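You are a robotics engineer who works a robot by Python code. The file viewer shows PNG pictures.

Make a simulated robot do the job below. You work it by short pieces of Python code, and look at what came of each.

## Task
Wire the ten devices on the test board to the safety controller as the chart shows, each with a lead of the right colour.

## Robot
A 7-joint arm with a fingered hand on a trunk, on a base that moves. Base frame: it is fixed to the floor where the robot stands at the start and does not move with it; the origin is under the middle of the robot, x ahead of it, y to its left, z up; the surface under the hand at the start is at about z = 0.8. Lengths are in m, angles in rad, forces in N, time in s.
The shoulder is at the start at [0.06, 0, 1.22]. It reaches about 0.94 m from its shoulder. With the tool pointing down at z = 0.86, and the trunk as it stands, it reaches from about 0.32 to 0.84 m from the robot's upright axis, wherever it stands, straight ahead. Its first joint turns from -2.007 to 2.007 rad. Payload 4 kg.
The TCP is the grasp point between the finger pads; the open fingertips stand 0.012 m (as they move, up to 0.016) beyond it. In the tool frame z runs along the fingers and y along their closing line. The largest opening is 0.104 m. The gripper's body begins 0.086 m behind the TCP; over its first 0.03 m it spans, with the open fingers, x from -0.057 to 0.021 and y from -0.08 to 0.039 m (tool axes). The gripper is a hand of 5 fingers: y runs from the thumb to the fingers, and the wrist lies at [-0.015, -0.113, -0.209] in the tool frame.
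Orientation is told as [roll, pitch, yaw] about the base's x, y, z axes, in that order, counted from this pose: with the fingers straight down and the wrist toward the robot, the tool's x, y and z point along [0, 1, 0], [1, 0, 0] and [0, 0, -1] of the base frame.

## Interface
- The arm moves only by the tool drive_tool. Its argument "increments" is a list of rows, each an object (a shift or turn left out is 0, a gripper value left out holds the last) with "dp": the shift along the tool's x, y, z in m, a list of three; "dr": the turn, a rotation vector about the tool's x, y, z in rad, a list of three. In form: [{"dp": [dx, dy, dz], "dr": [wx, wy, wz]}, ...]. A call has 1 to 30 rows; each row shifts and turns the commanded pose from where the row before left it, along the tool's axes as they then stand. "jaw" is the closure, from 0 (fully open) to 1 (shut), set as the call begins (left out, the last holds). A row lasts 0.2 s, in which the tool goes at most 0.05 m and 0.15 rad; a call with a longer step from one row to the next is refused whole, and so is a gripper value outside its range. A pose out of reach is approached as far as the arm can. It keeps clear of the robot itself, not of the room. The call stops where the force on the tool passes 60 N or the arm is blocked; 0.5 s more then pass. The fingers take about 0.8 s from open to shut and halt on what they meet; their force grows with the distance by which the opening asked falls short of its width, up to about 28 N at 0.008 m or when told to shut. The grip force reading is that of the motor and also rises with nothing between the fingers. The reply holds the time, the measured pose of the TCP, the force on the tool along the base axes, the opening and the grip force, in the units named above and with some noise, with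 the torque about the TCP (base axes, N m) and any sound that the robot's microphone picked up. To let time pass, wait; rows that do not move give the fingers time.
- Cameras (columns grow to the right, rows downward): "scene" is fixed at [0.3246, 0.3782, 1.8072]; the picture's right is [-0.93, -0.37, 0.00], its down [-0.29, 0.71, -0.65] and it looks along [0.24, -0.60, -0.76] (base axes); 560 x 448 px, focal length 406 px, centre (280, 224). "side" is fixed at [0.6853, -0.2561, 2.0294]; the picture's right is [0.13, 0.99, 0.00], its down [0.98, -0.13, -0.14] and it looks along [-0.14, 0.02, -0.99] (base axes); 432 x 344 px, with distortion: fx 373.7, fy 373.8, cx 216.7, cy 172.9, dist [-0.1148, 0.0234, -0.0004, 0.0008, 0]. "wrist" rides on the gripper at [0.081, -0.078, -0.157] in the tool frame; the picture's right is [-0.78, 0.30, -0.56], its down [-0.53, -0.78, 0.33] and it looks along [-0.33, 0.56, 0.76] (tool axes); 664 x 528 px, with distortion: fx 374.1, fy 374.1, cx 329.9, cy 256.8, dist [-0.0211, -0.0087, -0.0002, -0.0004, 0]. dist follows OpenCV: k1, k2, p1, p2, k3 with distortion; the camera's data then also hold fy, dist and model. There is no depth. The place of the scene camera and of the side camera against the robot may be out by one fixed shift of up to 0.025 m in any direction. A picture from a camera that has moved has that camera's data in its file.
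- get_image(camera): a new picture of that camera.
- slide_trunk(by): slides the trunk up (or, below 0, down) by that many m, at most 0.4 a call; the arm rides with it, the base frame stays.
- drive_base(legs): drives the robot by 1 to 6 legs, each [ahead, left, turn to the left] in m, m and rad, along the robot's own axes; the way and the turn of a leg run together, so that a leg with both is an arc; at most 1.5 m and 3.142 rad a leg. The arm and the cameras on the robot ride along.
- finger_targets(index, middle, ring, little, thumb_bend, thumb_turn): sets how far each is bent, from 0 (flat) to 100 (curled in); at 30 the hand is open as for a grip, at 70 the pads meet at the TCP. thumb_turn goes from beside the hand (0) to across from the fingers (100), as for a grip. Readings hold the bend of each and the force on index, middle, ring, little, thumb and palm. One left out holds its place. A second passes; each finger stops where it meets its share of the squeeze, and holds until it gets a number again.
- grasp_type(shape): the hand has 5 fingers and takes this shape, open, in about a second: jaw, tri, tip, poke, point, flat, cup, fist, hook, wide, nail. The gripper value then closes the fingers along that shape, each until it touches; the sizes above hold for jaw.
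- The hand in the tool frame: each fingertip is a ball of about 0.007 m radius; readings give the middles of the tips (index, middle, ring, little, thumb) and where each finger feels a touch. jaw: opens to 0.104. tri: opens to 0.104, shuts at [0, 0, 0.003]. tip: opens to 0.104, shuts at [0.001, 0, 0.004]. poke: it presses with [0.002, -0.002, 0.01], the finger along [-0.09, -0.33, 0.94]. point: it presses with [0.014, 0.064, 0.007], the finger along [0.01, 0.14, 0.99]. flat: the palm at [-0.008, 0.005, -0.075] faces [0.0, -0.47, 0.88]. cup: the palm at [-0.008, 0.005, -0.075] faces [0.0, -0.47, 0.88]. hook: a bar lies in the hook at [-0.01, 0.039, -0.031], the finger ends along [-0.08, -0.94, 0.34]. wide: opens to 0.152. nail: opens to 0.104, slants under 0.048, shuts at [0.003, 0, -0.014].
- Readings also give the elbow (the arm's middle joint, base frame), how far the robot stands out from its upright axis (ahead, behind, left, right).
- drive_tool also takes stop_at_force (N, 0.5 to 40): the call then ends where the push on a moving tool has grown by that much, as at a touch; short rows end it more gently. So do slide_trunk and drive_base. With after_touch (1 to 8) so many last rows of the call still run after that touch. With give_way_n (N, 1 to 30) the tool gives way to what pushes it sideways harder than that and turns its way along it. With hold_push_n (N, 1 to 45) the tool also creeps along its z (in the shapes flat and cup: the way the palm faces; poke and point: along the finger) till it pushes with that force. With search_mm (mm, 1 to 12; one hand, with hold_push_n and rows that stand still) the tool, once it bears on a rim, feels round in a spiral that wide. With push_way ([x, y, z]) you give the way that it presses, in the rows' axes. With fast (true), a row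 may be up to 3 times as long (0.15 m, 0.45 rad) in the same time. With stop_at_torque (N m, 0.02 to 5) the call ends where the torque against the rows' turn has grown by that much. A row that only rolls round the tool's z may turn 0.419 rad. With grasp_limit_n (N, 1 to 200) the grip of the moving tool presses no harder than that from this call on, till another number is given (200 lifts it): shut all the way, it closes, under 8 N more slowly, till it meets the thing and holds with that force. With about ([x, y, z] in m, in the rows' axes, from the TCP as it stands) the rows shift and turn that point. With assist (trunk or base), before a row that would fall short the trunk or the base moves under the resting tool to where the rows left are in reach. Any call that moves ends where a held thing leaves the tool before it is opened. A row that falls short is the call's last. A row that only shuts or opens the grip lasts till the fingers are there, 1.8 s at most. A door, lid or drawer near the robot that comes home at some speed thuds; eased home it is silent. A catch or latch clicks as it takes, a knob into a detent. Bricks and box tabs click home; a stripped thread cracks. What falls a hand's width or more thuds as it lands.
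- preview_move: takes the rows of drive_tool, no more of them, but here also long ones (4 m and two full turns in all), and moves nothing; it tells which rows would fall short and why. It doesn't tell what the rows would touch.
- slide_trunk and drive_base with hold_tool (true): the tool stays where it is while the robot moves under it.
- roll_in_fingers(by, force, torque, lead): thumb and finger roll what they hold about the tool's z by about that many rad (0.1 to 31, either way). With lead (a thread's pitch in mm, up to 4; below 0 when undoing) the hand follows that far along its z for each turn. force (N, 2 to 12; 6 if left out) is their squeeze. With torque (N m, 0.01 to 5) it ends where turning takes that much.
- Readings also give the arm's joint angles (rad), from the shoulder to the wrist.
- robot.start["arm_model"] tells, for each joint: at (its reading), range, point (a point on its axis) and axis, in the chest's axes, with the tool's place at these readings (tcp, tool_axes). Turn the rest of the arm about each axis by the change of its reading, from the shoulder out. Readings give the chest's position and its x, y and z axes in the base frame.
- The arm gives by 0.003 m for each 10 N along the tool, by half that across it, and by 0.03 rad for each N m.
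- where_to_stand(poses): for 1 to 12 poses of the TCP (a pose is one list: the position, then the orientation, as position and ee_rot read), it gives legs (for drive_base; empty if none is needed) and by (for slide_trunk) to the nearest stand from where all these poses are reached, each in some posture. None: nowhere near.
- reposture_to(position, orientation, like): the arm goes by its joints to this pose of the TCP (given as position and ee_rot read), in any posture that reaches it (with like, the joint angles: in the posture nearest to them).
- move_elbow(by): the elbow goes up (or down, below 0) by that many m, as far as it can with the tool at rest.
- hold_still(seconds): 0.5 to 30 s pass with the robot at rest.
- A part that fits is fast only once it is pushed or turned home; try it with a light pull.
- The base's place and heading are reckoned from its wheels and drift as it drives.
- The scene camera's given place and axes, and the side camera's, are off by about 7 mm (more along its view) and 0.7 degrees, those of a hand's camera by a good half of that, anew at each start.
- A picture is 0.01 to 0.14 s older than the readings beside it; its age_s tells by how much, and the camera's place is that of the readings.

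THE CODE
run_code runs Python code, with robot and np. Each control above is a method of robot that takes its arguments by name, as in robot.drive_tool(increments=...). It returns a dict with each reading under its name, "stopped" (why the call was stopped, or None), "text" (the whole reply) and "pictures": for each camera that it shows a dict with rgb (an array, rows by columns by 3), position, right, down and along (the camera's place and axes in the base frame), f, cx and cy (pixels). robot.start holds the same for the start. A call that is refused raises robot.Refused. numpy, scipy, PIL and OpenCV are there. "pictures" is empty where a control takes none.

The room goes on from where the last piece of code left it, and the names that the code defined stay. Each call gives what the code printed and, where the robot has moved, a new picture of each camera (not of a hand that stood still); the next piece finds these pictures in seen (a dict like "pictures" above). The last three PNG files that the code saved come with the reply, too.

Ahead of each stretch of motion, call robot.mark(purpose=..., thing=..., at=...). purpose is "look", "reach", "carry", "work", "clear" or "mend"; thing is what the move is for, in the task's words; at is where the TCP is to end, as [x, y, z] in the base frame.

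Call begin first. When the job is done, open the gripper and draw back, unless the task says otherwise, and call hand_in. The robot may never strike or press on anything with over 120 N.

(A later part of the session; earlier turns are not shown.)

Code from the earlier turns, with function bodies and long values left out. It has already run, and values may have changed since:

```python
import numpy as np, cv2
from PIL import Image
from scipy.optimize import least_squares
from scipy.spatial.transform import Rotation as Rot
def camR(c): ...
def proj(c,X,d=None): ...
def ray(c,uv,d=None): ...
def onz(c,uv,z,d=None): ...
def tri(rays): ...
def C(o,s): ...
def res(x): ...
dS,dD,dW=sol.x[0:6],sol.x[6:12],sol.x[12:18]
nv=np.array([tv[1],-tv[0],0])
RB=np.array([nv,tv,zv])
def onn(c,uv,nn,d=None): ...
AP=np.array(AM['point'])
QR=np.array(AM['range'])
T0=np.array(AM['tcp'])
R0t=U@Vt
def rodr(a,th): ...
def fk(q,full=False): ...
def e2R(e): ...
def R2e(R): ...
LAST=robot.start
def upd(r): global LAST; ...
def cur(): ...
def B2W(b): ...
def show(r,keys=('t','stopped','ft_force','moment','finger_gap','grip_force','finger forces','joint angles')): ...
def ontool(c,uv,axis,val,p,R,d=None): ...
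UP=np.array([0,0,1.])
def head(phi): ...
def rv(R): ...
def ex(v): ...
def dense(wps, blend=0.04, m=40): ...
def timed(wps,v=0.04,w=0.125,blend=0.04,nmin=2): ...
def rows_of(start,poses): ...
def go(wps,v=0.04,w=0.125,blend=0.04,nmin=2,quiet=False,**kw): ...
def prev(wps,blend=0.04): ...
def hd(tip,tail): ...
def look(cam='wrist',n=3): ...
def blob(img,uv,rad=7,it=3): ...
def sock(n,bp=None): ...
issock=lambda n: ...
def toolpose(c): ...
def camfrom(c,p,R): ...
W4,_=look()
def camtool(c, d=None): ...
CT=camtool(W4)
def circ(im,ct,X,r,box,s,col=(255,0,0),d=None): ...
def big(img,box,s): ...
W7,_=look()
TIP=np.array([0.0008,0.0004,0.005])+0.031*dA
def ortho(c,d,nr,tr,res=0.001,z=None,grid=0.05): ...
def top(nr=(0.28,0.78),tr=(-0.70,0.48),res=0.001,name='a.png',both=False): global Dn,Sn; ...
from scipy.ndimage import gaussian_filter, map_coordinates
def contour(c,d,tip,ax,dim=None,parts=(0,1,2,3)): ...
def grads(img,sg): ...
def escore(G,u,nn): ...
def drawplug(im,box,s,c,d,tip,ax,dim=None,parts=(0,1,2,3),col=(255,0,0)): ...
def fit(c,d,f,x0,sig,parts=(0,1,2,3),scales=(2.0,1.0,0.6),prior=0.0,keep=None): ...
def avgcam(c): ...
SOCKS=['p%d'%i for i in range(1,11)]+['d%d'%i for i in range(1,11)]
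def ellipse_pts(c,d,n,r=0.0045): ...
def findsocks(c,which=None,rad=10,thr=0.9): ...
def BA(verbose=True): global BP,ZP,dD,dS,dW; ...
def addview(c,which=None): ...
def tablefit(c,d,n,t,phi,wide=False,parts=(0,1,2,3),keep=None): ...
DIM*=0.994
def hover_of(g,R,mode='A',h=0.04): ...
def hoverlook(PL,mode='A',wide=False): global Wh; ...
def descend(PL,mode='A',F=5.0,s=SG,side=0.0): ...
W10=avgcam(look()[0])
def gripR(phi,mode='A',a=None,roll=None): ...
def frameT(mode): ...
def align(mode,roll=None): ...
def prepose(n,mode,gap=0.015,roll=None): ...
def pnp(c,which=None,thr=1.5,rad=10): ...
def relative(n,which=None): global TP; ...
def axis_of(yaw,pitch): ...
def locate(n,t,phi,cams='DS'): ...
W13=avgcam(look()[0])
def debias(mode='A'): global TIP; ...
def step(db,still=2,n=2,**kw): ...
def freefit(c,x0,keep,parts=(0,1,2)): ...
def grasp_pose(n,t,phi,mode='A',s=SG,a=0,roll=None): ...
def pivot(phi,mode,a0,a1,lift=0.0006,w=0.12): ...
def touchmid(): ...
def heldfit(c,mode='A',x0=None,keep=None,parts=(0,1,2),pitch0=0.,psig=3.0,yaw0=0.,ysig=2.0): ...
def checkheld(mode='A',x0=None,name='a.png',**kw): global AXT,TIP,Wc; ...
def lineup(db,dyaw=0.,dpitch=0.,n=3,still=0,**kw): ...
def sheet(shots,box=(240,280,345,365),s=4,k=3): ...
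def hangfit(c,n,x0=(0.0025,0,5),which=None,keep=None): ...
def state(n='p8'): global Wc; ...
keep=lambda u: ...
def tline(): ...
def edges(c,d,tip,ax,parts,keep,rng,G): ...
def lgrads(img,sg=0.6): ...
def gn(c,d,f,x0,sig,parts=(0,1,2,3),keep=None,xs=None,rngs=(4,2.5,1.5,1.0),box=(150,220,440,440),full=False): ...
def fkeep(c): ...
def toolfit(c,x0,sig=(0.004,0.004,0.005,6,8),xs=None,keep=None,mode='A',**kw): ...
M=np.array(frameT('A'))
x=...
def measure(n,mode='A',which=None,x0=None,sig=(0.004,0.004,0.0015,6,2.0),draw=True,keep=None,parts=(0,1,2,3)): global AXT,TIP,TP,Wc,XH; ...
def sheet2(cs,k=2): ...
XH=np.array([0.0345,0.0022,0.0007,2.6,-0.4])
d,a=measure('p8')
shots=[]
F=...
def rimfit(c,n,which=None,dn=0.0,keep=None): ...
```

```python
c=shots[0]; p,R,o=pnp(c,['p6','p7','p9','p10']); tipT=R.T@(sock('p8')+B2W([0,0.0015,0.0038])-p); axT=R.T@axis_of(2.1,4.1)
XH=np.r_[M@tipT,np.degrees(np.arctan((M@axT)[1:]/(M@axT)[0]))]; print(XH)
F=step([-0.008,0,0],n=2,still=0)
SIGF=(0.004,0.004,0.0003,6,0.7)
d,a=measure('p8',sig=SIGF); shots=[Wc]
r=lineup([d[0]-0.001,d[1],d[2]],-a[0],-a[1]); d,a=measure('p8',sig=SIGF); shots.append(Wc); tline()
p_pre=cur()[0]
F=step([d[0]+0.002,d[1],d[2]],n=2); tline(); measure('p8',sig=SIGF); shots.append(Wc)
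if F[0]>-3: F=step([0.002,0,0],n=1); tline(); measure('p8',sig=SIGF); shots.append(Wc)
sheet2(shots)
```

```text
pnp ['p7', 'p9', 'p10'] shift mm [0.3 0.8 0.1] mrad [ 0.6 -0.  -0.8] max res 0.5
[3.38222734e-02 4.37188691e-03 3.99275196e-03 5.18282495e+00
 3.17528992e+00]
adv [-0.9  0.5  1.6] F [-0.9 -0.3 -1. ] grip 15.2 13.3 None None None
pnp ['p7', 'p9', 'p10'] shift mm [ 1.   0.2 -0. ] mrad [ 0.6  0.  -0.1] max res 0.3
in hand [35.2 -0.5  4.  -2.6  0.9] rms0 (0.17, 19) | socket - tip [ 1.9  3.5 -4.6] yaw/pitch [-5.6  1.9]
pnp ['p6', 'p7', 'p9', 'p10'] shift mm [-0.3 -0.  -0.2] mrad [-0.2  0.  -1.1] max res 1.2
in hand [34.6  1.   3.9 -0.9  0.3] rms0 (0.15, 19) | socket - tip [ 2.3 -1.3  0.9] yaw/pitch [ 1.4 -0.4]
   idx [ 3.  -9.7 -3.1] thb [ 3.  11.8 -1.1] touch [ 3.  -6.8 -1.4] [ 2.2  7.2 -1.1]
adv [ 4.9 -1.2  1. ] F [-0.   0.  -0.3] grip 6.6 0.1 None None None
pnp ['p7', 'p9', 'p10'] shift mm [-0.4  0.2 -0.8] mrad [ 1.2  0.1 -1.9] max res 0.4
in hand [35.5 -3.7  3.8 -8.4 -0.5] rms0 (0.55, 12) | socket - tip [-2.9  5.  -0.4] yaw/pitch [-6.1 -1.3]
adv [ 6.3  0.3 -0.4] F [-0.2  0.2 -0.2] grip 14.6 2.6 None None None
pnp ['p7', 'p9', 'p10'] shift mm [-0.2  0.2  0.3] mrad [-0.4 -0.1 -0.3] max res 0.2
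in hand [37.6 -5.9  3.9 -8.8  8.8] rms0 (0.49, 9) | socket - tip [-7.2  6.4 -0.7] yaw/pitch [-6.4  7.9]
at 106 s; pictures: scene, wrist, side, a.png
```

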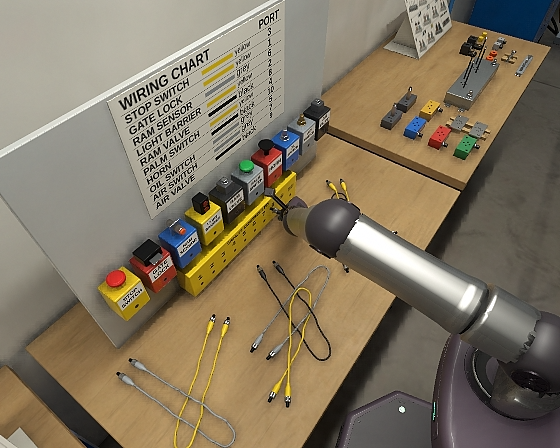

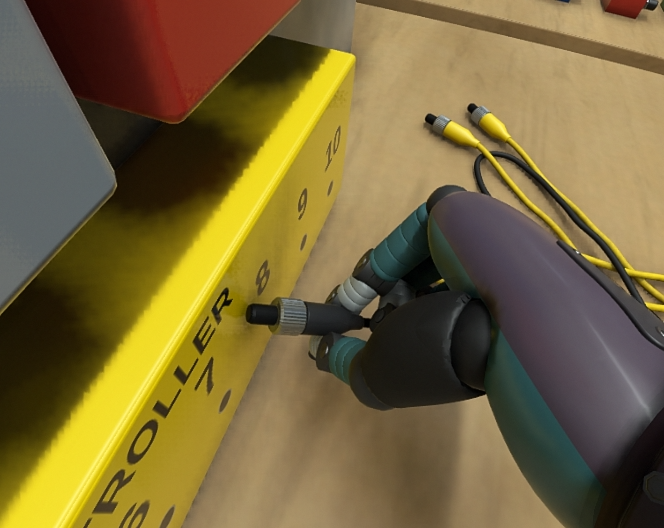

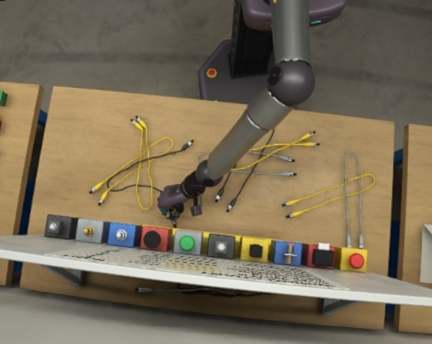

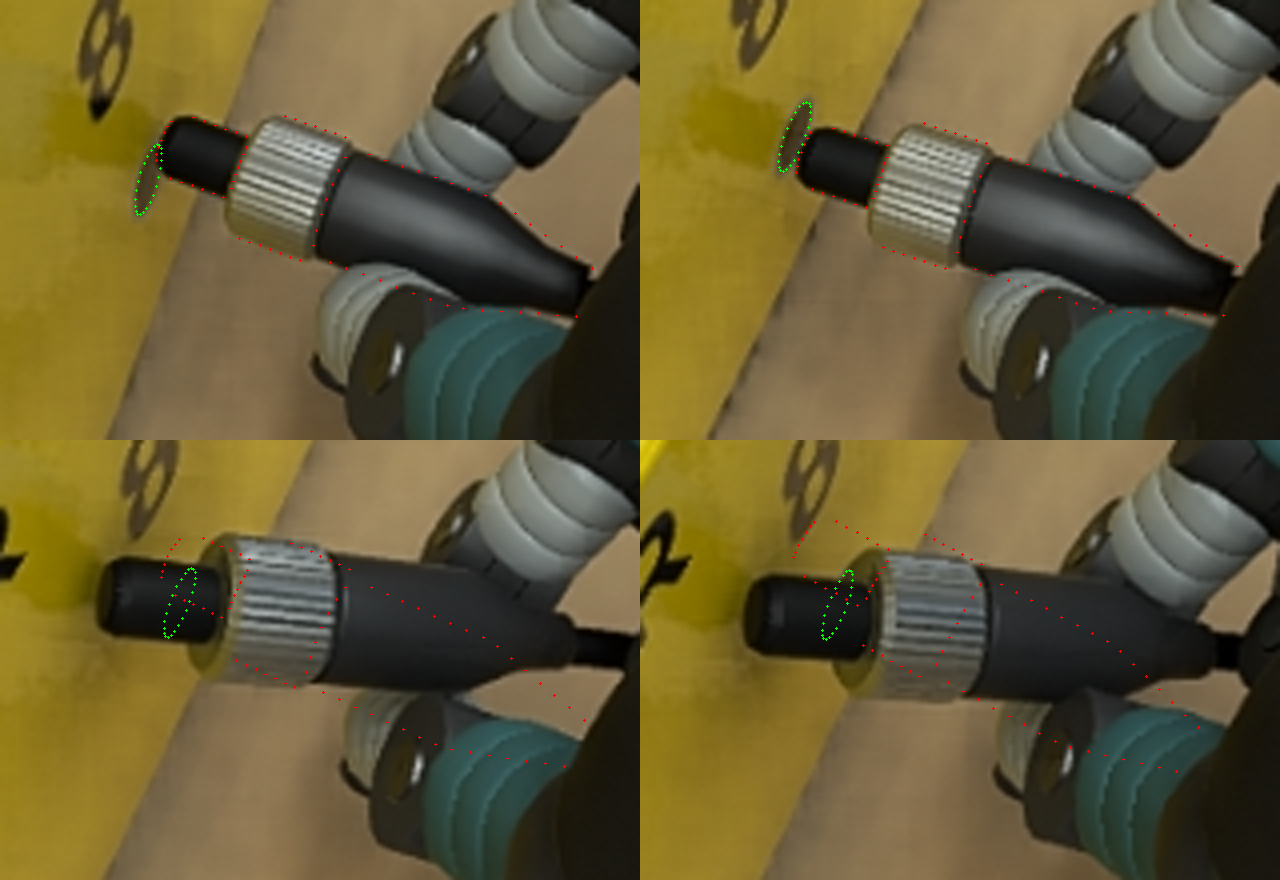

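```python
def wrap(a): return (a+np.pi)%(2*np.pi)-np.pi
WT=R0t.T@(AP[5]-T0)           # wrist point in the tool frame
_,Rz0,_,_=fk(np.zeros(7),True)
def ik_all(p,R,psi,chest=(0,0,1.22),yaw=0.):
    # closed form; psi = swivel, 0 elbow up, >0 elbow to the right
    Rc=ex(UP*yaw); p=Rc.T@(p-np.array(chest)); R=Rc.T@R
    S=np.array([0.0593,0.0004,0]); w=p+R@WT; d=w-S; L=np.linalg.norm(d)
    if L>0.698: return []
    e=d/L; u=UP-e*e[2]; u/=np.linalg.norm(u); rgt=np.cross(e,u); h=np.sqrt(0.35**2-L*L/4)
    E=S+d/2+h*(np.cos(psi)*u+np.sin(psi)*rgt); a=(E-S)/0.35; b=(w-E)/0.35
    q1=-np.arctan2(a[1],a[0]); q2=np.arccos(a[2]); R2=ex(-UP*q1)@ex(np.array([0,1.,0])*q2)
    bl=R2.T@b; q4=np.arccos(np.clip(bl[2],-1,1)); q3=np.arctan2(bl[1],bl[0]); R4=R2@ex(UP*q3)@ex(np.array([0,1.,0])*q4)
    q5,q6,q7=Rot.from_matrix(R4.T@R@Rz0.T).as_euler('ZYZ')
    return [(np.array([q1,q2,q3,q4,q5,q6,q7]),Rc@E+chest),(np.array([q1,q2,q3,q4,wrap(q5+np.pi),-q6,wrap(q7+np.pi)]),Rc@E+chest)]
def margin(q): return np.min(np.minimum(q-QR[:,0],QR[:,1]-q))
p,R=cur(); print(LAST['joint angles'],LAST['elbow']); print([s[0].round(2) for s in ik_all(p,R,-0.5)])
for zc in (1.22,1.0,0.9):
  for psi in (0,0.7,1.3):
    print('trunk',zc,'psi',psi)
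    for nm,b,phi,a in (('ins p8',[0.71,-0.234,0.848],0,33),('ins p2',[0.71,0.04,0.848],0,33),('pk 50 a0',[0.6,-0.15,0.81],50,0),('pk 50 a40',[0.6,-0.15,0.81],50,40),('pk 95 a0',[0.5,0.1,0.81],95,0)):
        s=ik_all(B2W(b),gripR(phi,'A',a),psi,(0,0,zc))
        if s: print('   %-10s'%nm,s[0][0].round(1),s[1][0][4:].round(1))
```

```text
[0.195, 1.415, -0.541, 1.206, 1.861, -0.15, -0.079] [0.3997, -0.0665, 1.2721]
[array([ 0.24,  1.41, -0.47,  1.19, -1.37,  0.2 ,  3.1 ]), array([ 0.24,  1.41, -0.47,  1.19,  1.77, -0.2 , -0.05])]
trunk 1.22 psi 0
   ins p8     [ 0.5  1.3  0.   1.2 -1.7  0.5  3.1] [ 1.4 -0.5 -0.1]
   ins p2     [-0.   1.3  0.   1.2 -1.3  0.8  3.1] [ 1.8 -0.8 -0. ]
   pk 50 a0   [ 0.5  1.2  0.   1.5 -2.2  0.3  2.6] [ 1.  -0.3 -0.6]
   pk 50 a40  [ 0.8  1.3  0.   1.6  2.5  0.7 -2. ] [-0.6 -0.7  1.1]
   pk 95 a0   [ 0.1  1.1  0.   1.9 -3.   0.6  3.1] [ 0.1 -0.6 -0. ]
trunk 1.22 psi 0.7
   ins p8     [ 0.9  1.5  0.7  1.2 -2.1  0.9  2.9] [ 1.  -0.9 -0.3]
   ins p2     [ 0.4  1.5  0.7  1.2 -1.9  1.2  3.1] [ 1.2 -1.2 -0.1]
   pk 50 a0   [ 1.   1.4  0.6  1.5 -2.2  0.7  2. ] [ 0.9 -0.7 -1.1]
   pk 50 a40  [ 1.2  1.5  0.6  1.6  2.7  0.4 -2.8] [-0.5 -0.4  0.3]
   pk 95 a0   [ 0.7  1.3  0.6  1.9 -2.7  0.7  2.2] [ 0.5 -0.7 -0.9]
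trunk 1.22 psi 1.3
   ins p8     [ 1.1  1.7  1.2  1.2 -2.5  1.1  2.6] [ 0.7 -1.1 -0.5]
   ins p2     [ 0.6  1.7  1.2  1.2 -2.4  1.4  2.9] [ 0.8 -1.4 -0.2]
   pk 50 a0   [ 1.2  1.7  1.1  1.5 -2.4  1.1  1.7] [ 0.7 -1.1 -1.5]
   pk 50 a40  [ 1.5  1.8  1.   1.6 -3.   0.4  2.3] [ 0.2 -0.4 -0.8]
   pk 95 a0   [ 1.   1.7  1.   1.9 -2.6  1.   1.6] [ 0.5 -1.  -1.5]
trunk 1.0 psi 0
   ins p8     [ 0.5  0.9 -0.   1.4 -1.2  0.5  2.5] [ 2.  -0.5 -0.7]
   ins p2     [-0.   0.9  0.   1.4 -1.1  0.9  2.7] [ 2.1 -0.9 -0.4]
   pk 50 a0   [ 0.5  0.7  0.   1.7 -1.   0.3  1.4] [ 2.2 -0.3 -1.8]
   pk 50 a40  [ 0.8  0.7  0.   1.9  2.1  0.5 -1.6] [-1.  -0.5  1.6]
   pk 95 a0   [ 0.1  0.4  0.   2.1 -2.4  0.1  2.5] [ 0.7 -0.1 -0.6]
trunk 1.0 psi 0.7
   ins p8     [ 1.   1.   0.8  1.4 -1.8  1.   2.5] [ 1.4 -1.  -0.6]
   ins p2     [ 0.5  1.   0.8  1.4 -1.7  1.3  2.8] [ 1.5 -1.3 -0.3]
   pk 50 a0   [ 1.1  0.9  0.9  1.7 -1.7  0.8  1.6] [ 1.5 -0.8 -1.6]
   pk 50 a40  [ 1.4  1.   0.9  1.9 -2.8  0.2  2.9] [ 0.3 -0.2 -0.2]
   pk 95 a0   [ 1.   0.8  1.1  2.1 -1.9  0.7  1.6] [ 1.3 -0.7 -1.6]
trunk 1.0 psi 1.3
   ins p8     [ 1.2  1.4  1.4  1.4 -2.2  1.3  2.4] [ 1.  -1.3 -0.8]
   ins p2     [ 0.7  1.4  1.4  1.4 -2.1  1.7  2.7] [ 1.  -1.7 -0.4]
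   pk 50 a0   [ 1.3  1.3  1.4  1.7 -2.   1.3  1.5] [ 1.1 -1.3 -1.7]
   pk 50 a40  [ 1.7  1.4  1.3  1.9 -2.1  0.5  1.8] [ 1.  -0.5 -1.3]
   pk 95 a0   [ 1.1  1.3  1.5  2.1 -2.   1.1  1.3] [ 1.1 -1.1 -1.8]
trunk 0.9 psi 0
   ins p8     [ 0.5  0.7 -0.   1.3 -0.9  0.6  2.1] [ 2.2 -0.6 -1. ]
   ins p2     [-0.   0.7  0.   1.3 -0.9  1.   2.5] [ 2.2 -1.  -0.6]
   pk 50 a0   [ 0.5  0.5  0.   1.6 -0.6  0.5  0.9] [ 2.5 -0.5 -2.2]
   pk 50 a40  [ 0.8  0.5  0.   1.8  1.7  0.4 -1.1] [-1.5 -0.4  2.1]
   pk 95 a0   [ 0.1  0.2  0.   2.1 -0.2  0.3  0.3] [ 2.9 -0.3 -2.9]
trunk 0.9 psi 0.7
   ins p8     [ 1.   0.9  0.9  1.3 -1.6  1.   2.3] [ 1.6 -1.  -0.8]
   ins p2     [ 0.5  0.9  0.9  1.3 -1.6  1.4  2.6] [ 1.6 -1.4 -0.5]
   pk 50 a0   [ 1.2  0.8  1.1  1.6 -1.4  0.9  1.3] [ 1.7 -0.9 -1.8]
   pk 50 a40  [ 1.6  0.8  1.1  1.8 -1.4  0.2  1.6] [ 1.7 -0.2 -1.5]
   pk 95 a0   [ 1.2  0.7  1.4  2.1 -1.4  0.7  1.2] [ 1.7 -0.7 -2. ]
trunk 0.9 psi 1.3
   ins p8     [ 1.2  1.2  1.5  1.3 -2.   1.4  2.2] [ 1.1 -1.4 -0.9]
   ins p2     [ 0.7  1.2  1.5  1.3 -2.   1.8  2.6] [ 1.1 -1.8 -0.6]
   pk 50 a0   [ 1.3  1.2  1.6  1.6 -1.8  1.4  1.3] [ 1.3 -1.4 -1.8]
   pk 50 a40  [ 1.7  1.3  1.5  1.8 -1.8  0.6  1.6] [ 1.4 -0.6 -1.6]
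   pk 95 a0   [ 1.2  1.2  1.7  2.1 -1.7  1.2  1.2] [ 1.4 -1.2 -2. ]
at 106 s; pictures: none, as the robot has not moved
```

```python
def strip(c,d,tip,ax,res=0.00006):
    o,_=ray(c,(c['cx'],c['cy']),d); v=tip-0.02*ax-o; e1=np.cross(ax,v); e1/=np.linalg.norm(e1); e2=np.cross(e1,ax); e2*=np.sign(e2@v)
    s=np.arange(-0.004,0.060,res); y=np.arange(-0.010,0.010,res); S,Y=np.meshgrid(s,y)
    X=tip-S[...,None]*ax+Y[...,None]*e1; uv=proj(c,X.reshape(-1,3),d).reshape(S.shape+(2,))-0.5
    im=cv2.remap(c['rgb'],uv[...,0].astype(np.float32),uv[...,1].astype(np.float32),cv2.INTER_CUBIC)
    im=(255*(im/255.)**0.7).astype(np.uint8)
    for k in range(0,60,5): x=int((k*1e-3+0.004)/res); cv2.line(im,(x,0),(x,10),(255,0,255),1); cv2.putText(im,str(k),(x-6,22),0,0.4,(255,0,255),1)
    u,_,l=contour(c,d,tip,ax)
    for uu in u:
        o2,vv=ray(c,uu,d); P_=o2+vv*((tip-o2)@e2)/(vv@e2); cv2.circle(im,(int(((tip-P_)@ax+0.004)/res),int(((P_-tip)@e1+0.010)/res)),1,(255,0,0),-1)
    return im
ims=[]
for c in (W10,W13):
    (x,sd,cost,st),f=toolfit(c,[0.034,0.001,-0.003,0,3],keep=lambda u:u[:,0]<358); ims.append(strip(camtool(c),dW,*f(x)[:2]))
(x,sd,cost,st),f=toolfit(shots[1],[0.0346,0.001,0.0039,-0.9,0.3],SIGF); ims.append(strip(camtool(shots[1]),dW,*f(x)[:2]))
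Image.fromarray(np.vstack(ims)).save('a.png')
```

```text
at 106 s; pictures: a.png
```

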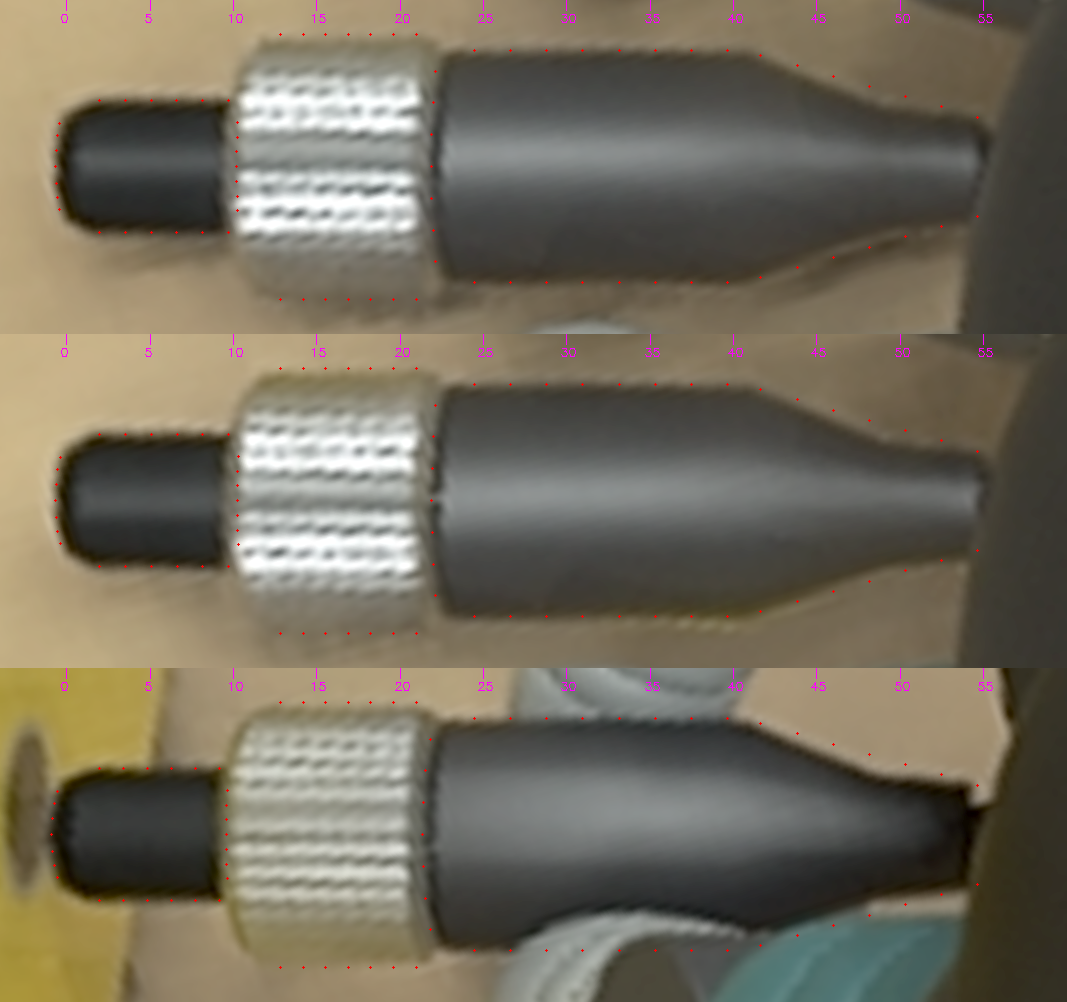

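```python
# r_tip, s_nutfront, r_nut, s_nutrear, r_body, s_shoulder, r_neck, s_neck, r_end, s_end
DIM=np.array([0.00395,0.0110,0.0075,0.0226,0.00685,0.0405,0.00365,0.0485,0.0029,0.0555])
def contour(c,d,tip,ax,dim=None,parts=(0,1,2,3)):
    r1,s1,r2,s2,r3,s3,r4,s4,r5,s5=DIM if dim is None else dim
    o,_=ray(c,(c['cx'],c['cy']),d); v=tip-0.02*ax-o; e1=np.cross(ax,v); e1/=np.linalg.norm(e1); e2=np.cross(e1,ax); e2*=np.sign(e2@v)
    X=[];T=[];lab=[]; ca=ax@v/np.linalg.norm(v); k=ca/np.sqrt(1-ca*ca)
    def side(sa,ra,sb,rb,lo,hi,n,l):
        sl=(rb-ra)/(sb-sa); sn=np.clip(-sl*k,-0.8,0.8); cs=np.sqrt(1-sn*sn)
        for f in np.linspace(lo,hi,n):
            s=sa+(sb-sa)*f; r=ra+(rb-ra)*f
            for sg in (1,-1):
                w=sg*cs*e1+sn*e2; X.append(tip-s*ax+r*w); T.append(-ax*(sb-sa)+w*(rb-ra)); lab.append(l)
    if 0 in parts:
        side(0,r1,s1,r1,0.2,0.72 if ca<0.45 else 0.4,6,0); sg=1 if ca<-0.05 else -1
        for th in np.linspace(-0.7,0.7,7):
            X.append(tip+(r1-0.001)*(np.cos(th)*e2*sg+np.sin(th)*e1)); T.append(-np.sin(th)*e2*sg+np.cos(th)*e1); lab.append(7)
        rr=r2-0.0005 if ca>-0.05 else r1
        for y in np.linspace(-r1*0.7,r1*0.7,7):
            th=np.arcsin(y/rr); X.append(tip-s1*ax+rr*(-np.cos(th)*e2+np.sin(th)*e1)); T.append(np.sin(th)*e2+np.cos(th)*e1); lab.append(4)
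    if 1 in parts:
        side(s1,r2,s2,r2,0.2,0.8,5,1)
        for y in np.linspace(-r3*0.8,r3*0.8,7):
            th=np.arcsin(y/r3); X.append(tip-s2*ax+r3*(-np.cos(th)*e2+np.sin(th)*e1)); T.append(np.sin(th)*e2+np.cos(th)*e1); lab.append(5)
    if 2 in parts: side(s2,r3,s3,r3,0.08,0.93,8,2)
    if 3 in parts: side(s3,r3,s4,r4,0.15,0.85,5,3); side(s4,r4,s5,r5,0.2,0.7,3,6)
    X=np.array(X);T=np.array(T);T/=np.linalg.norm(T,axis=1)[:,None]
    u=proj(c,np.vstack([X,X+T*1e-4]),d); t=u[len(X):]-u[:len(X)]; t/=np.linalg.norm(t,axis=1)[:,None]
    return u[:len(X)],np.c_[-t[:,1],t[:,0]],np.array(lab)
def lgrads(img,sg=0.6):
    f=np.sqrt(img.astype(float)+10)*16; return [gaussian_filter(f[...,k],sg,order=(0,1)) for k in range(3)],[gaussian_filter(f[...,k],sg,order=(1,0)) for k in range(3)]
ESIG=np.array([0.15,0.5,0.18,0.18,0.25,0.45,0.25,0.15])
cal=[]
for c in (W10,W13):
    p,R,o=pnp(c); cal.append((camfrom(c,p,R),p,R))
def calib(z=0.8087,pit=2.0):
    global DIM
    xs=[]
    for cc,p,R in cal:
        b=RB@(p+R@(M.T@np.array([0.0332,0.002,-0.003]))); xs.append([b[0],b[1],hd(p+R@M[0],p)+1.5])
    xs=np.array(xs); pose=lambda x:(B2W([x[0],x[1],z]),axis_of(x[2],pit))
    for rng in (2,1.2,0.8,0.8):
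        E=[edges(cc,dW,*pose(x),(0,1,2,3),lambda u:u[:,0]<362,rng,lgrads(cc['rgb'])) for (cc,_,_),x in zip(cal,xs)]
        D0_=DIM.copy()
        def res(y):
            r=[]
            for (cc,_,_),x,(q,nn,l,ok,pk) in zip(cal,y[10:].reshape(-1,3),E):
                u,_,_=contour(cc,dW,*pose(x),y[:10]); r+=list((((u-q)*nn).sum(1)/ESIG[l])[ok])
            return np.r_[r,(y[:10]-D0_)/np.array([1,1,1,1,1,1,1,0.2,1,0.01])/0.001]
        s=least_squares(res,np.r_[DIM,xs.ravel()],x_scale=np.r_[[1e-3]*10,[1e-3,1e-3,1]*len(cal)],loss='soft_l1'); DIM=s.x[:10]; xs=s.x[10:].reshape(-1,3)
    print((DIM*1e3).round(2))
calib(); DIM_T=DIM.copy()
for nm,c,kp in (('W10',W10,lambda u:u[:,0]<362),('W13',W13,lambda u:u[:,0]<362),('W4',avgcam(W4),lambda u:u[:,0]<362),('s0',shots[0],None),('s1',shots[1],None),('W7',W7,None)):
    (x,sd,cost,st),f=toolfit(c,[0.034,0.001,-0.002 if nm[0]=='W' else 0.003,0,2],keep=kp); print(nm,(x*[1e3,1e3,1e3,1,1]).round(1),(sd*[1e3,1e3,1e3,1,1]).round(1),st)
```

```text
pnp ['p4', 'p5', 'p6', 'p7', 'p8', 'p9', 'p10'] shift mm [-0.3  0.5  0.1] mrad [ 0.2 -0.1  0.5] max res 0.4
pnp ['p6', 'p7', 'p8', 'p9', 'p10'] shift mm [-0.6  1.  -0.4] mrad [-0.1  0.1  0.1] max res 0.4
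[ 4.03 10.94  7.65 22.58  6.98 40.83  3.75 48.81  3.23 55.5 ]
W10 [33.4  1.7 -3.9  1.   1.6] [0.1 0.2 0.4 0.3 0.6] {0: (0.04, 12), 1: (0.38, 9), 2: (0.1, 16), 3: (0.13, 10), 4: (0.28, 7), 5: (0.4, 5), 6: (0.21, 3), 7: (0.06, 7)}
W13 [33.   2.5 -2.1  2.1  4.2] [0.1 0.2 0.5 0.3 0.8] {0: (0.09, 12), 1: (0.45, 7), 2: (0.16, 16), 3: (0.12, 10), 4: (0.46, 7), 5: (0.57, 4), 6: (0.2, 3), 7: (0.1, 7)}
W4 [ 37.5  -7.3 -20.5   6.2  16. ] [0.3 0.5 1.1 0.5 1.1] {0: (0.08, 6), 1: (0.68, 4), 2: (0.6, 8), 3: (0.47, 8), 4: (0.47, 6), 5: (0.58, 6), 6: (0.44, 5), 7: (0.5, 4)}
s0 [35.4 -0.7  3.5 -2.5  1.4] [0.2 0.3 0.7 0.4 0.7] {0: (0.07, 12), 1: (0.38, 10), 2: (0.14, 9), 3: (0.08, 5), 4: (0.23, 7), 5: (0.34, 6), 7: (0.12, 7)}
s1 [35.2  0.3  2.3 -0.4  1.3] [0.2 0.3 0.7 0.4 0.7] {0: (0.09, 12), 1: (0.44, 10), 2: (0.14, 9), 3: (0.08, 5), 4: (0.27, 7), 5: (0.25, 7), 7: (0.13, 7)}
W7 [32.2  1.5 -1.3  3.5  5.4] [0.2 0.3 0.8 0.5 0.9] {0: (0.11, 12), 1: (0.22, 9), 2: (0.48, 7), 3: (0.09, 3), 4: (0.36, 7), 5: (0.28, 2), 7: (0.08, 7)}
at 106 s; pictures: none, as the robot has not moved
```

```python
robot.mark(purpose='mend',thing='lay the loose black plug on the table',at=list(B2W([0.64,-0.215,0.82])))
p,R=cur()
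r=go([(p-0.03*nv,R),(B2W([0.645,-0.21,0.82]),gripR(25,'A',30))],v=0.02,blend=0.02)
p,R=cur()
r=go([(p+UP*0.002,R)],jaw=0.6,nmin=2,grasp_limit_n=5)
r=go([(p+UP*0.07,gripR(35,'A',10))],v=0.03)
top(nr=(0.5,0.78),tr=(-0.45,-0.05),res=0.0007,both=True)
```

```text
rows 7 err mm [-0.2 -2.8  0.9] deg 0.26
TCP(board) [ 0.6448 -0.2128  0.8209] {'t': 108.1, 'stopped': None, 'ft_force': [-0.3, 0.2, -0.4], 'moment': [-0.03, -0.05, -0.01], 'finger_gap': 0.0002, 'grip_force': 6.9, 'finger forces': [0.1, 0.1, 0.1, 0.0, 0.0, 0.0], 'joint angles': [-0.168, 1.899, -1.267, 1.489, 2.611, 0.698, -0.291]}
rows 2 err mm [-0.8  1.9  1.1] deg 0.11
TCP(board) [ 0.644  -0.2109  0.824 ] {'t': 109.0, 'stopped': None, 'ft_force': [0.2, 0.5, -0.2], 'moment': [-0.01, 0.01, 0.02], 'finger_gap': 0.0369, 'grip_force': 0.1, 'finger forces': [0.0, 0.1, 0.1, 0.0, 0.1, 0.0], 'joint angles': [-0.171, 1.892, -1.265, 1.497, 2.606, 0.7, -0.29]}
rows 5 err mm [ 0.6 -0.6 -2. ] deg 0.06
TCP(board) [ 0.6453 -0.2133  0.8889] {'t': 110.5, 'stopped': None, 'ft_force': [0.7, -0.6, -0.3], 'moment': [0.05, -0.01, 0.0], 'finger_gap': 0.0419, 'grip_force': 0.0, 'finger forces': [0.1, 0.1, 0.1, 0.0, 0.0, 0.0], 'joint angles': [-0.159, 1.749, -1.41, 1.454, 2.032, 0.792, -0.204]}
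at 110 s; pictures: scene, wrist, side, a.png
```

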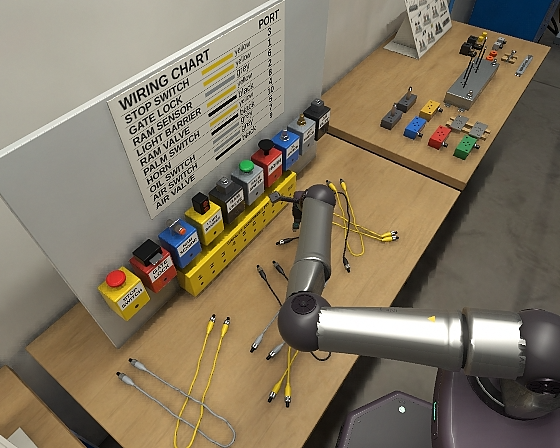

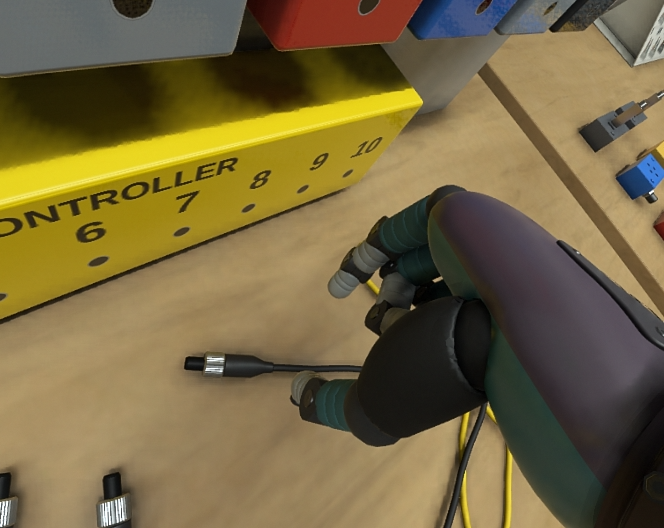

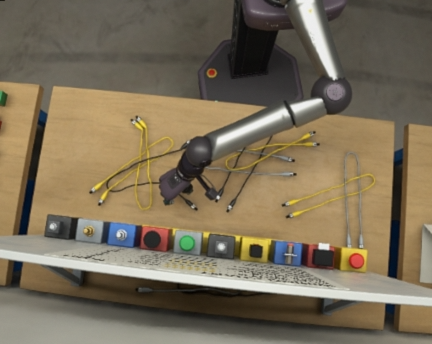

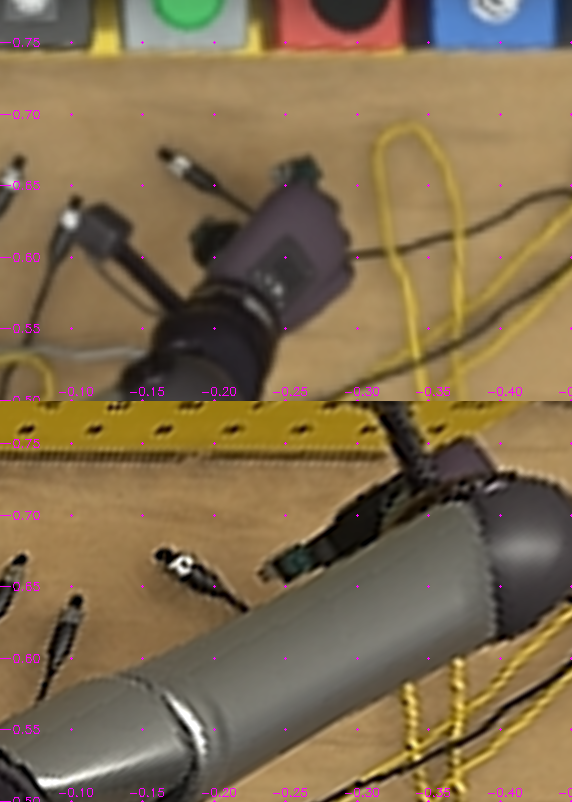

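```python
names=[k for k,v in globals().items() if callable(v) and getattr(v,'__module__',None) in ('__main__',None,globals().get('__name__')) and not k.startswith('_')]
from PIL import Image
for cam in ['scene','side','wrist']:
    c,r=look(cam,n=4)
    im=np.clip(c['rgb'],0,255).astype(np.uint8)
    Image.fromarray(im).resize((im.shape[1]*2,im.shape[0]*2),Image.LANCZOS).save(cam+'_v.png')
```

```text
at 110 s; pictures: scene_v.png, side_v.png, wrist_v.png
```

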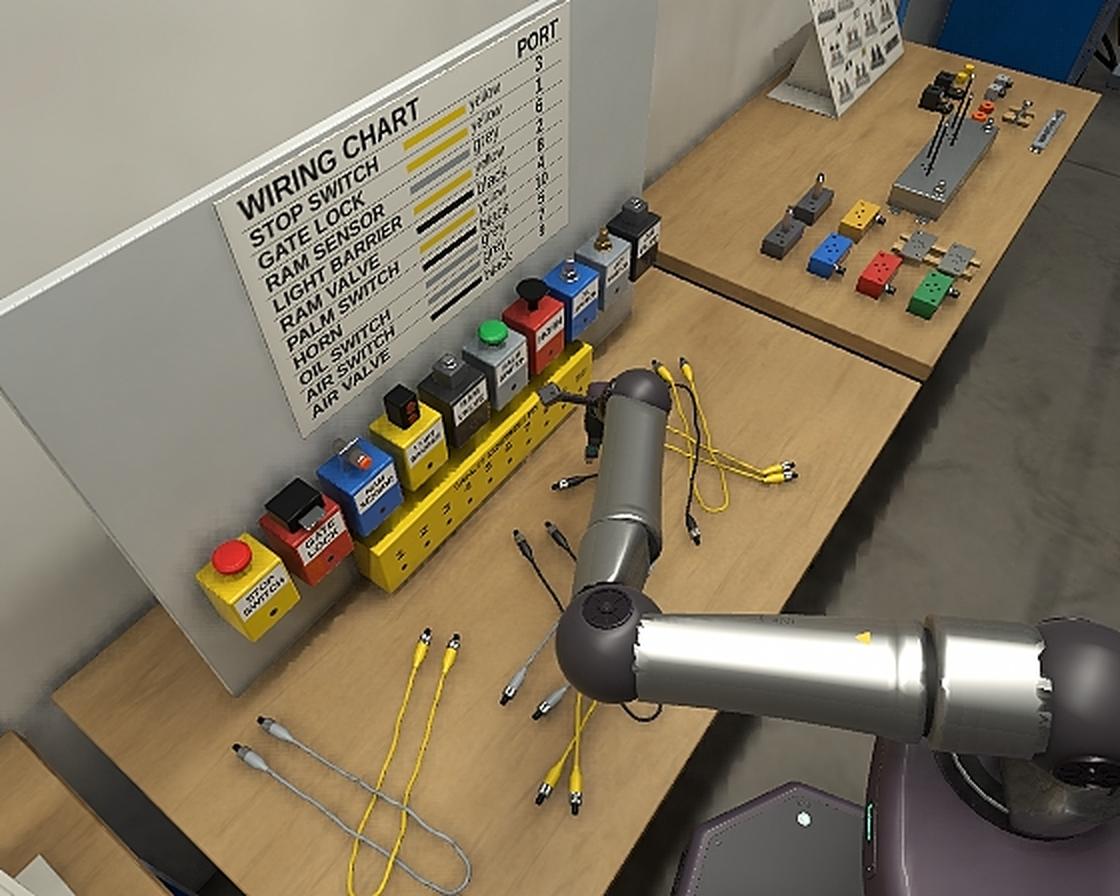

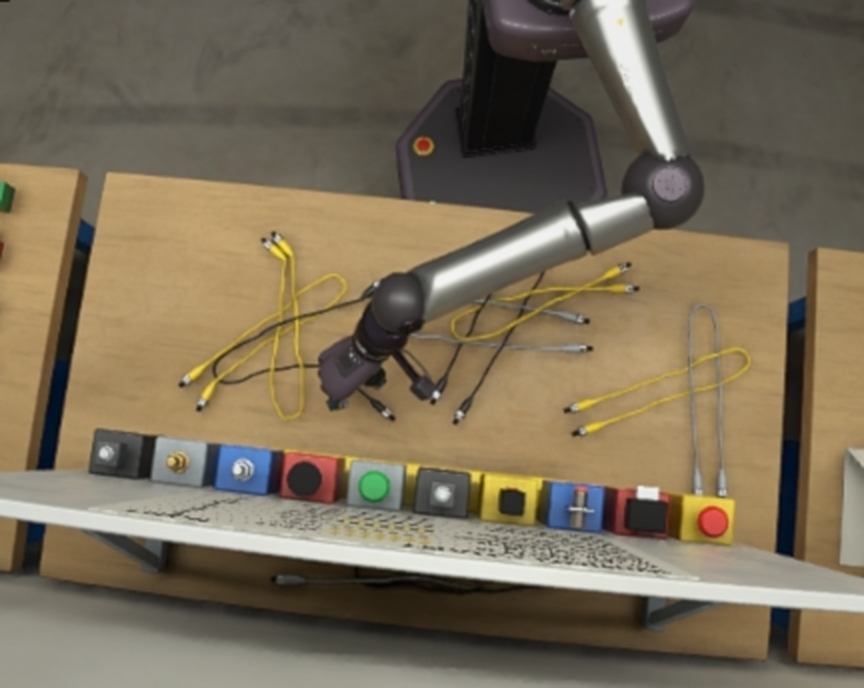

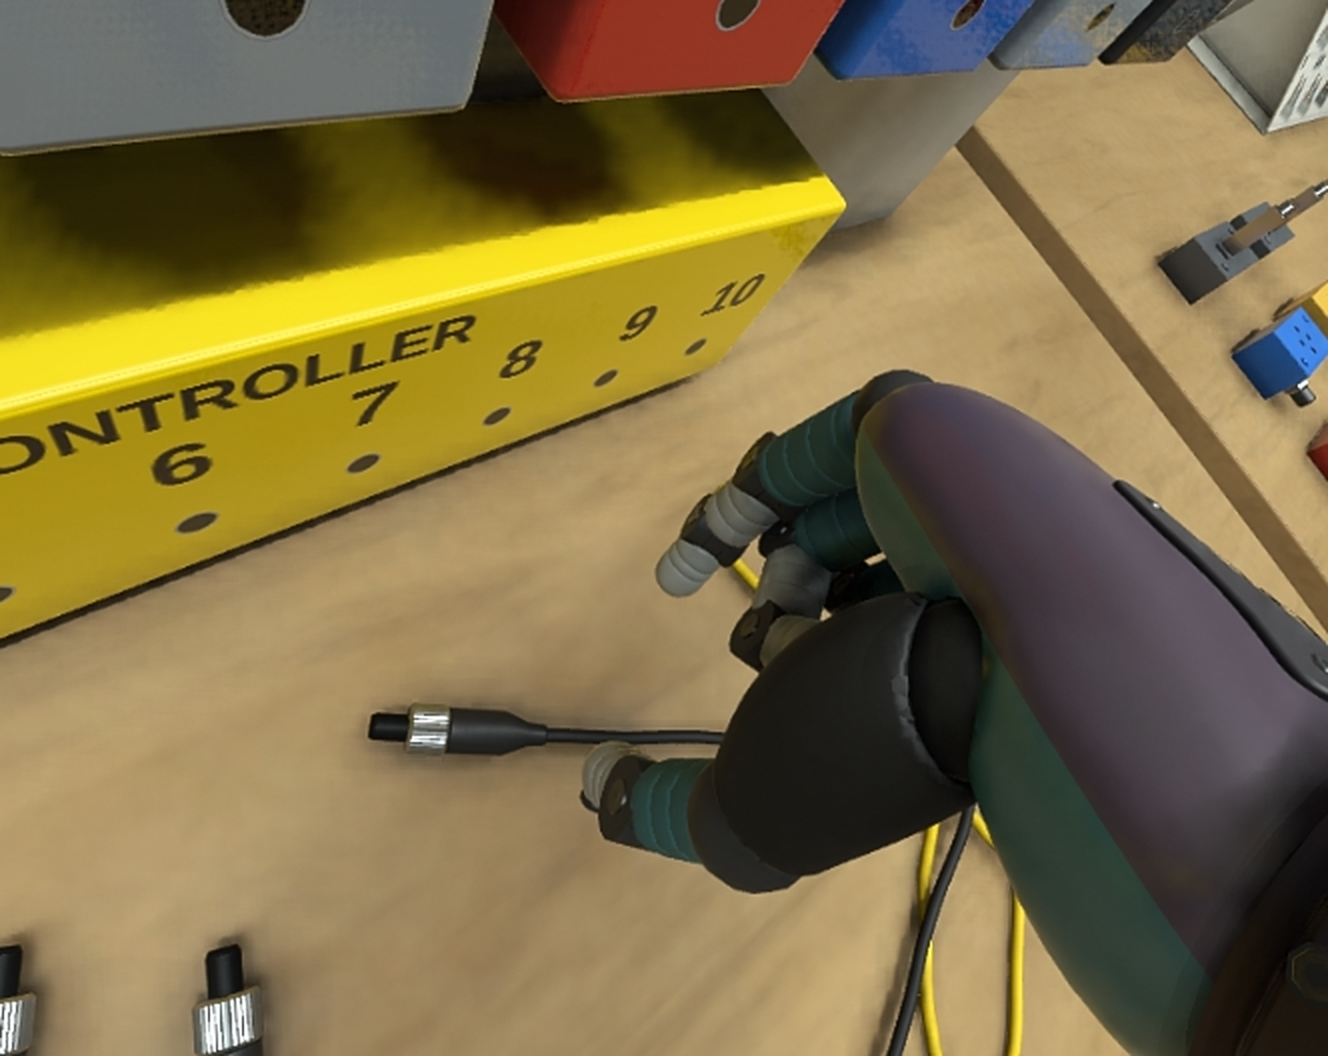

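```python
top(both=True)
PL=locate(0.674,-0.161,57); print(PL)
print(QR)
g,R=grasp_pose(*PL,'A'); h=hover_of(g,R,h=0.05)
for psi in (-1.0,-0.5,0,0.3,0.6,0.9):
    for q,E in ik_all(h,R,psi): print(psi,q.round(2),round(margin(q),2),(RB@E).round(2))
q0=np.array(LAST['joint angles']); q1=ik_all(h,R,0.6)[1][0]
CAMP=np.array([0.086,-0.090,-0.176])
for s in np.linspace(0,1,11):
    p,S=fk(q0+(q1-q0)*s); p=p+np.array([0,0,1.22]) if p[2]<0.5 else p
    print(round(s,1),'tcp',(RB@p).round(3),'cam',(RB@(p+S@CAMP)).round(3),'wrist',(RB@(p+S@WT)).round(3))
```

```text
D [ 0.6745 -0.1616 55.914 ] 1.03
S [ 0.6745 -0.1611 56.1616] 1.38
[ 0.67449056 -0.16135775 56.03777982]
[[-1.95477  1.95477]
 [-0.31416  2.70526]
 [-2.56563  2.56563]
 [ 0.03491  2.6529 ]
 [-2.86234  2.86234]
 [-2.00713  2.00713]
 [-3.00197  3.00197]]
-1.0 [-0.05  1.44 -0.95  1.42  1.87  0.46 -0.85] 0.99 [0.39 0.12 1.26]
-1.0 [-0.05  1.44 -0.95  1.42 -1.27 -0.46  2.29] 0.71 [0.39 0.12 1.26]
-0.5 [ 0.2   1.23 -0.51  1.42  1.73  0.14 -1.1 ] 1.13 [0.39 0.03 1.34]
-0.5 [ 0.2   1.23 -0.51  1.42 -1.41 -0.14  2.04] 0.96 [0.39 0.03 1.34]
0 [ 0.54  1.14  0.    1.42 -1.74  0.18  1.99] 1.02 [ 0.36 -0.08  1.36]
0 [ 0.54  1.14  0.    1.42  1.41 -0.18 -1.16] 1.24 [ 0.36 -0.08  1.36]
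0.3 [ 0.75  1.17  0.31  1.42 -1.82  0.37  1.84] 1.04 [ 0.34 -0.14  1.36]
0.3 [ 0.75  1.17  0.31  1.42  1.32 -0.37 -1.3 ] 1.21 [ 0.34 -0.14  1.36]
0.6 [ 0.93  1.26  0.61  1.42 -1.93  0.56  1.71] 0.93 [ 0.32 -0.2   1.33]
0.6 [ 0.93  1.26  0.61  1.42  1.21 -0.56 -1.43] 1.02 [ 0.32 -0.2   1.33]
0.9 [ 1.08  1.39  0.87  1.42 -2.05  0.74  1.57] 0.81 [ 0.29 -0.24  1.28]
0.9 [ 1.08  1.39  0.87  1.42  1.09 -0.74 -1.57] 0.87 [ 0.29 -0.24  1.28]
0.0 tcp [ 0.643 -0.214  0.892] cam [ 0.637 -0.111  1.081] wrist [ 0.537 -0.153  1.096]
0.1 tcp [ 0.591 -0.253  0.834] cam [ 0.609 -0.151  1.023] wrist [ 0.509 -0.187  1.048]
0.2 tcp [ 0.543 -0.267  0.782] cam [ 0.58  -0.168  0.97 ] wrist [ 0.483 -0.203  1.004]
0.3 tcp [ 0.506 -0.26   0.74 ] cam [ 0.557 -0.167  0.927] wrist [ 0.463 -0.204  0.967]
0.4 tcp [ 0.485 -0.24   0.71 ] cam [ 0.542 -0.152  0.898] wrist [ 0.452 -0.194  0.942]
0.5 tcp [ 0.481 -0.214  0.694] cam [ 0.538 -0.129  0.884] wrist [ 0.452 -0.178  0.928]
0.6 tcp [ 0.495 -0.188  0.694] cam [ 0.545 -0.103  0.886] wrist [ 0.462 -0.159  0.928]
0.7 tcp [ 0.524 -0.168  0.711] cam [ 0.56  -0.08   0.904] wrist [ 0.48  -0.143  0.944]
0.8 tcp [ 0.562 -0.159  0.744] cam [ 0.58  -0.064  0.937] wrist [ 0.503 -0.132  0.973]
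0.9 tcp [ 0.606 -0.163  0.795] cam [ 0.602 -0.057  0.983] wrist [ 0.526 -0.128  1.017]
1.0 tcp [ 0.647 -0.181  0.862] cam [ 0.622 -0.06   1.039] wrist [ 0.547 -0.131  1.073]
at 110 s; pictures: a.png
```

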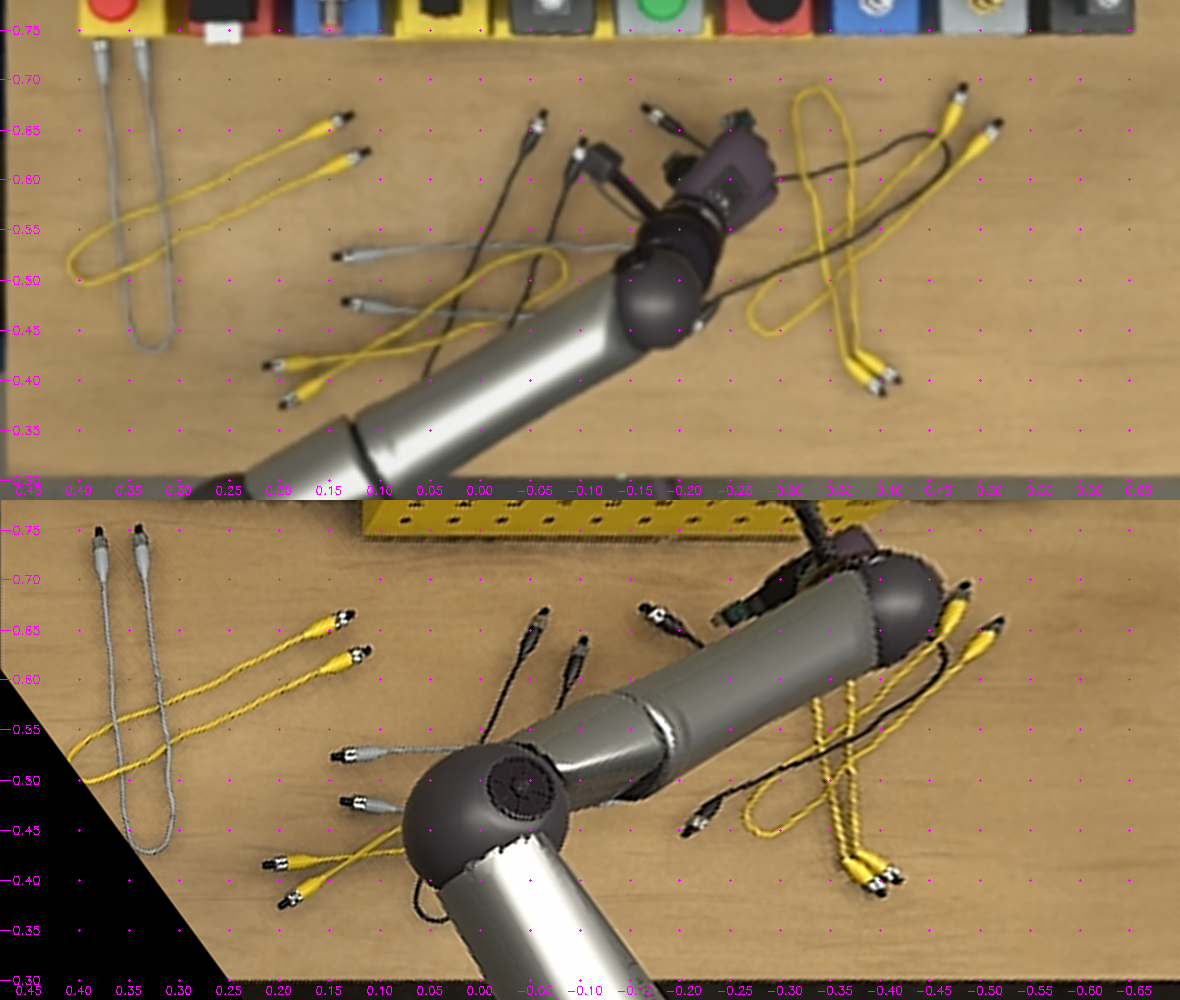

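```python
def jpath(q0,q1,show_=True):
    out=[]
    for s in np.linspace(0,1,11):
        p,S=fk(q0+(q1-q0)*s); p=p+np.array([0,0,1.22]) if p[2]<0.5 else p
        out.append(np.r_[RB@p,RB@(p+S@CAMP),RB@(p+S@WT)])
    out=np.array(out)
    if show_: print('min z %.3f ends %.3f %.3f'%(out[:,2].min(),out[0,2],out[-1,2]),'max n tcp/cam/wrist',out[:,[0,3,6]].max(0).round(3))
    return out
Rm=gripR(48,'A',4); pm=B2W([0.64,-0.20,0.905])
g,R=grasp_pose(*PL,'A'); h=hover_of(g,R,h=0.075)
for ps in (-0.6,-0.45,-0.3):
    sol=ik_all(pm,Rm,ps); qm=min((s[0] for s in sol),key=lambda q:abs(q[4]-1.6)); print(ps,qm.round(2))
    jpath(q0,qm); q1=ik_all(h,R,0.55)[1][0]; jpath(qm,q1)
```

```text
-0.6 [ 0.15  1.17 -0.64  1.48  1.55  0.23 -0.74]
min z 0.873 ends 0.892 0.905 max n tcp/cam/wrist [0.643 0.637 0.538]
min z 0.829 ends 0.905 0.887 max n tcp/cam/wrist [0.642 0.624 0.542]
-0.45 [ 0.24  1.11 -0.49  1.48  1.38  0.13 -0.68]
min z 0.859 ends 0.892 0.905 max n tcp/cam/wrist [0.643 0.637 0.538]
min z 0.846 ends 0.905 0.887 max n tcp/cam/wrist [0.642 0.624 0.542]
-0.3 [ 0.34  1.07 -0.34  1.48  0.63  0.04 -0.04]
min z 0.837 ends 0.892 0.905 max n tcp/cam/wrist [0.643 0.637 0.538]
min z 0.870 ends 0.905 0.887 max n tcp/cam/wrist [0.65  0.624 0.542]
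at 110 s; pictures: none, as the robot has not moved
```

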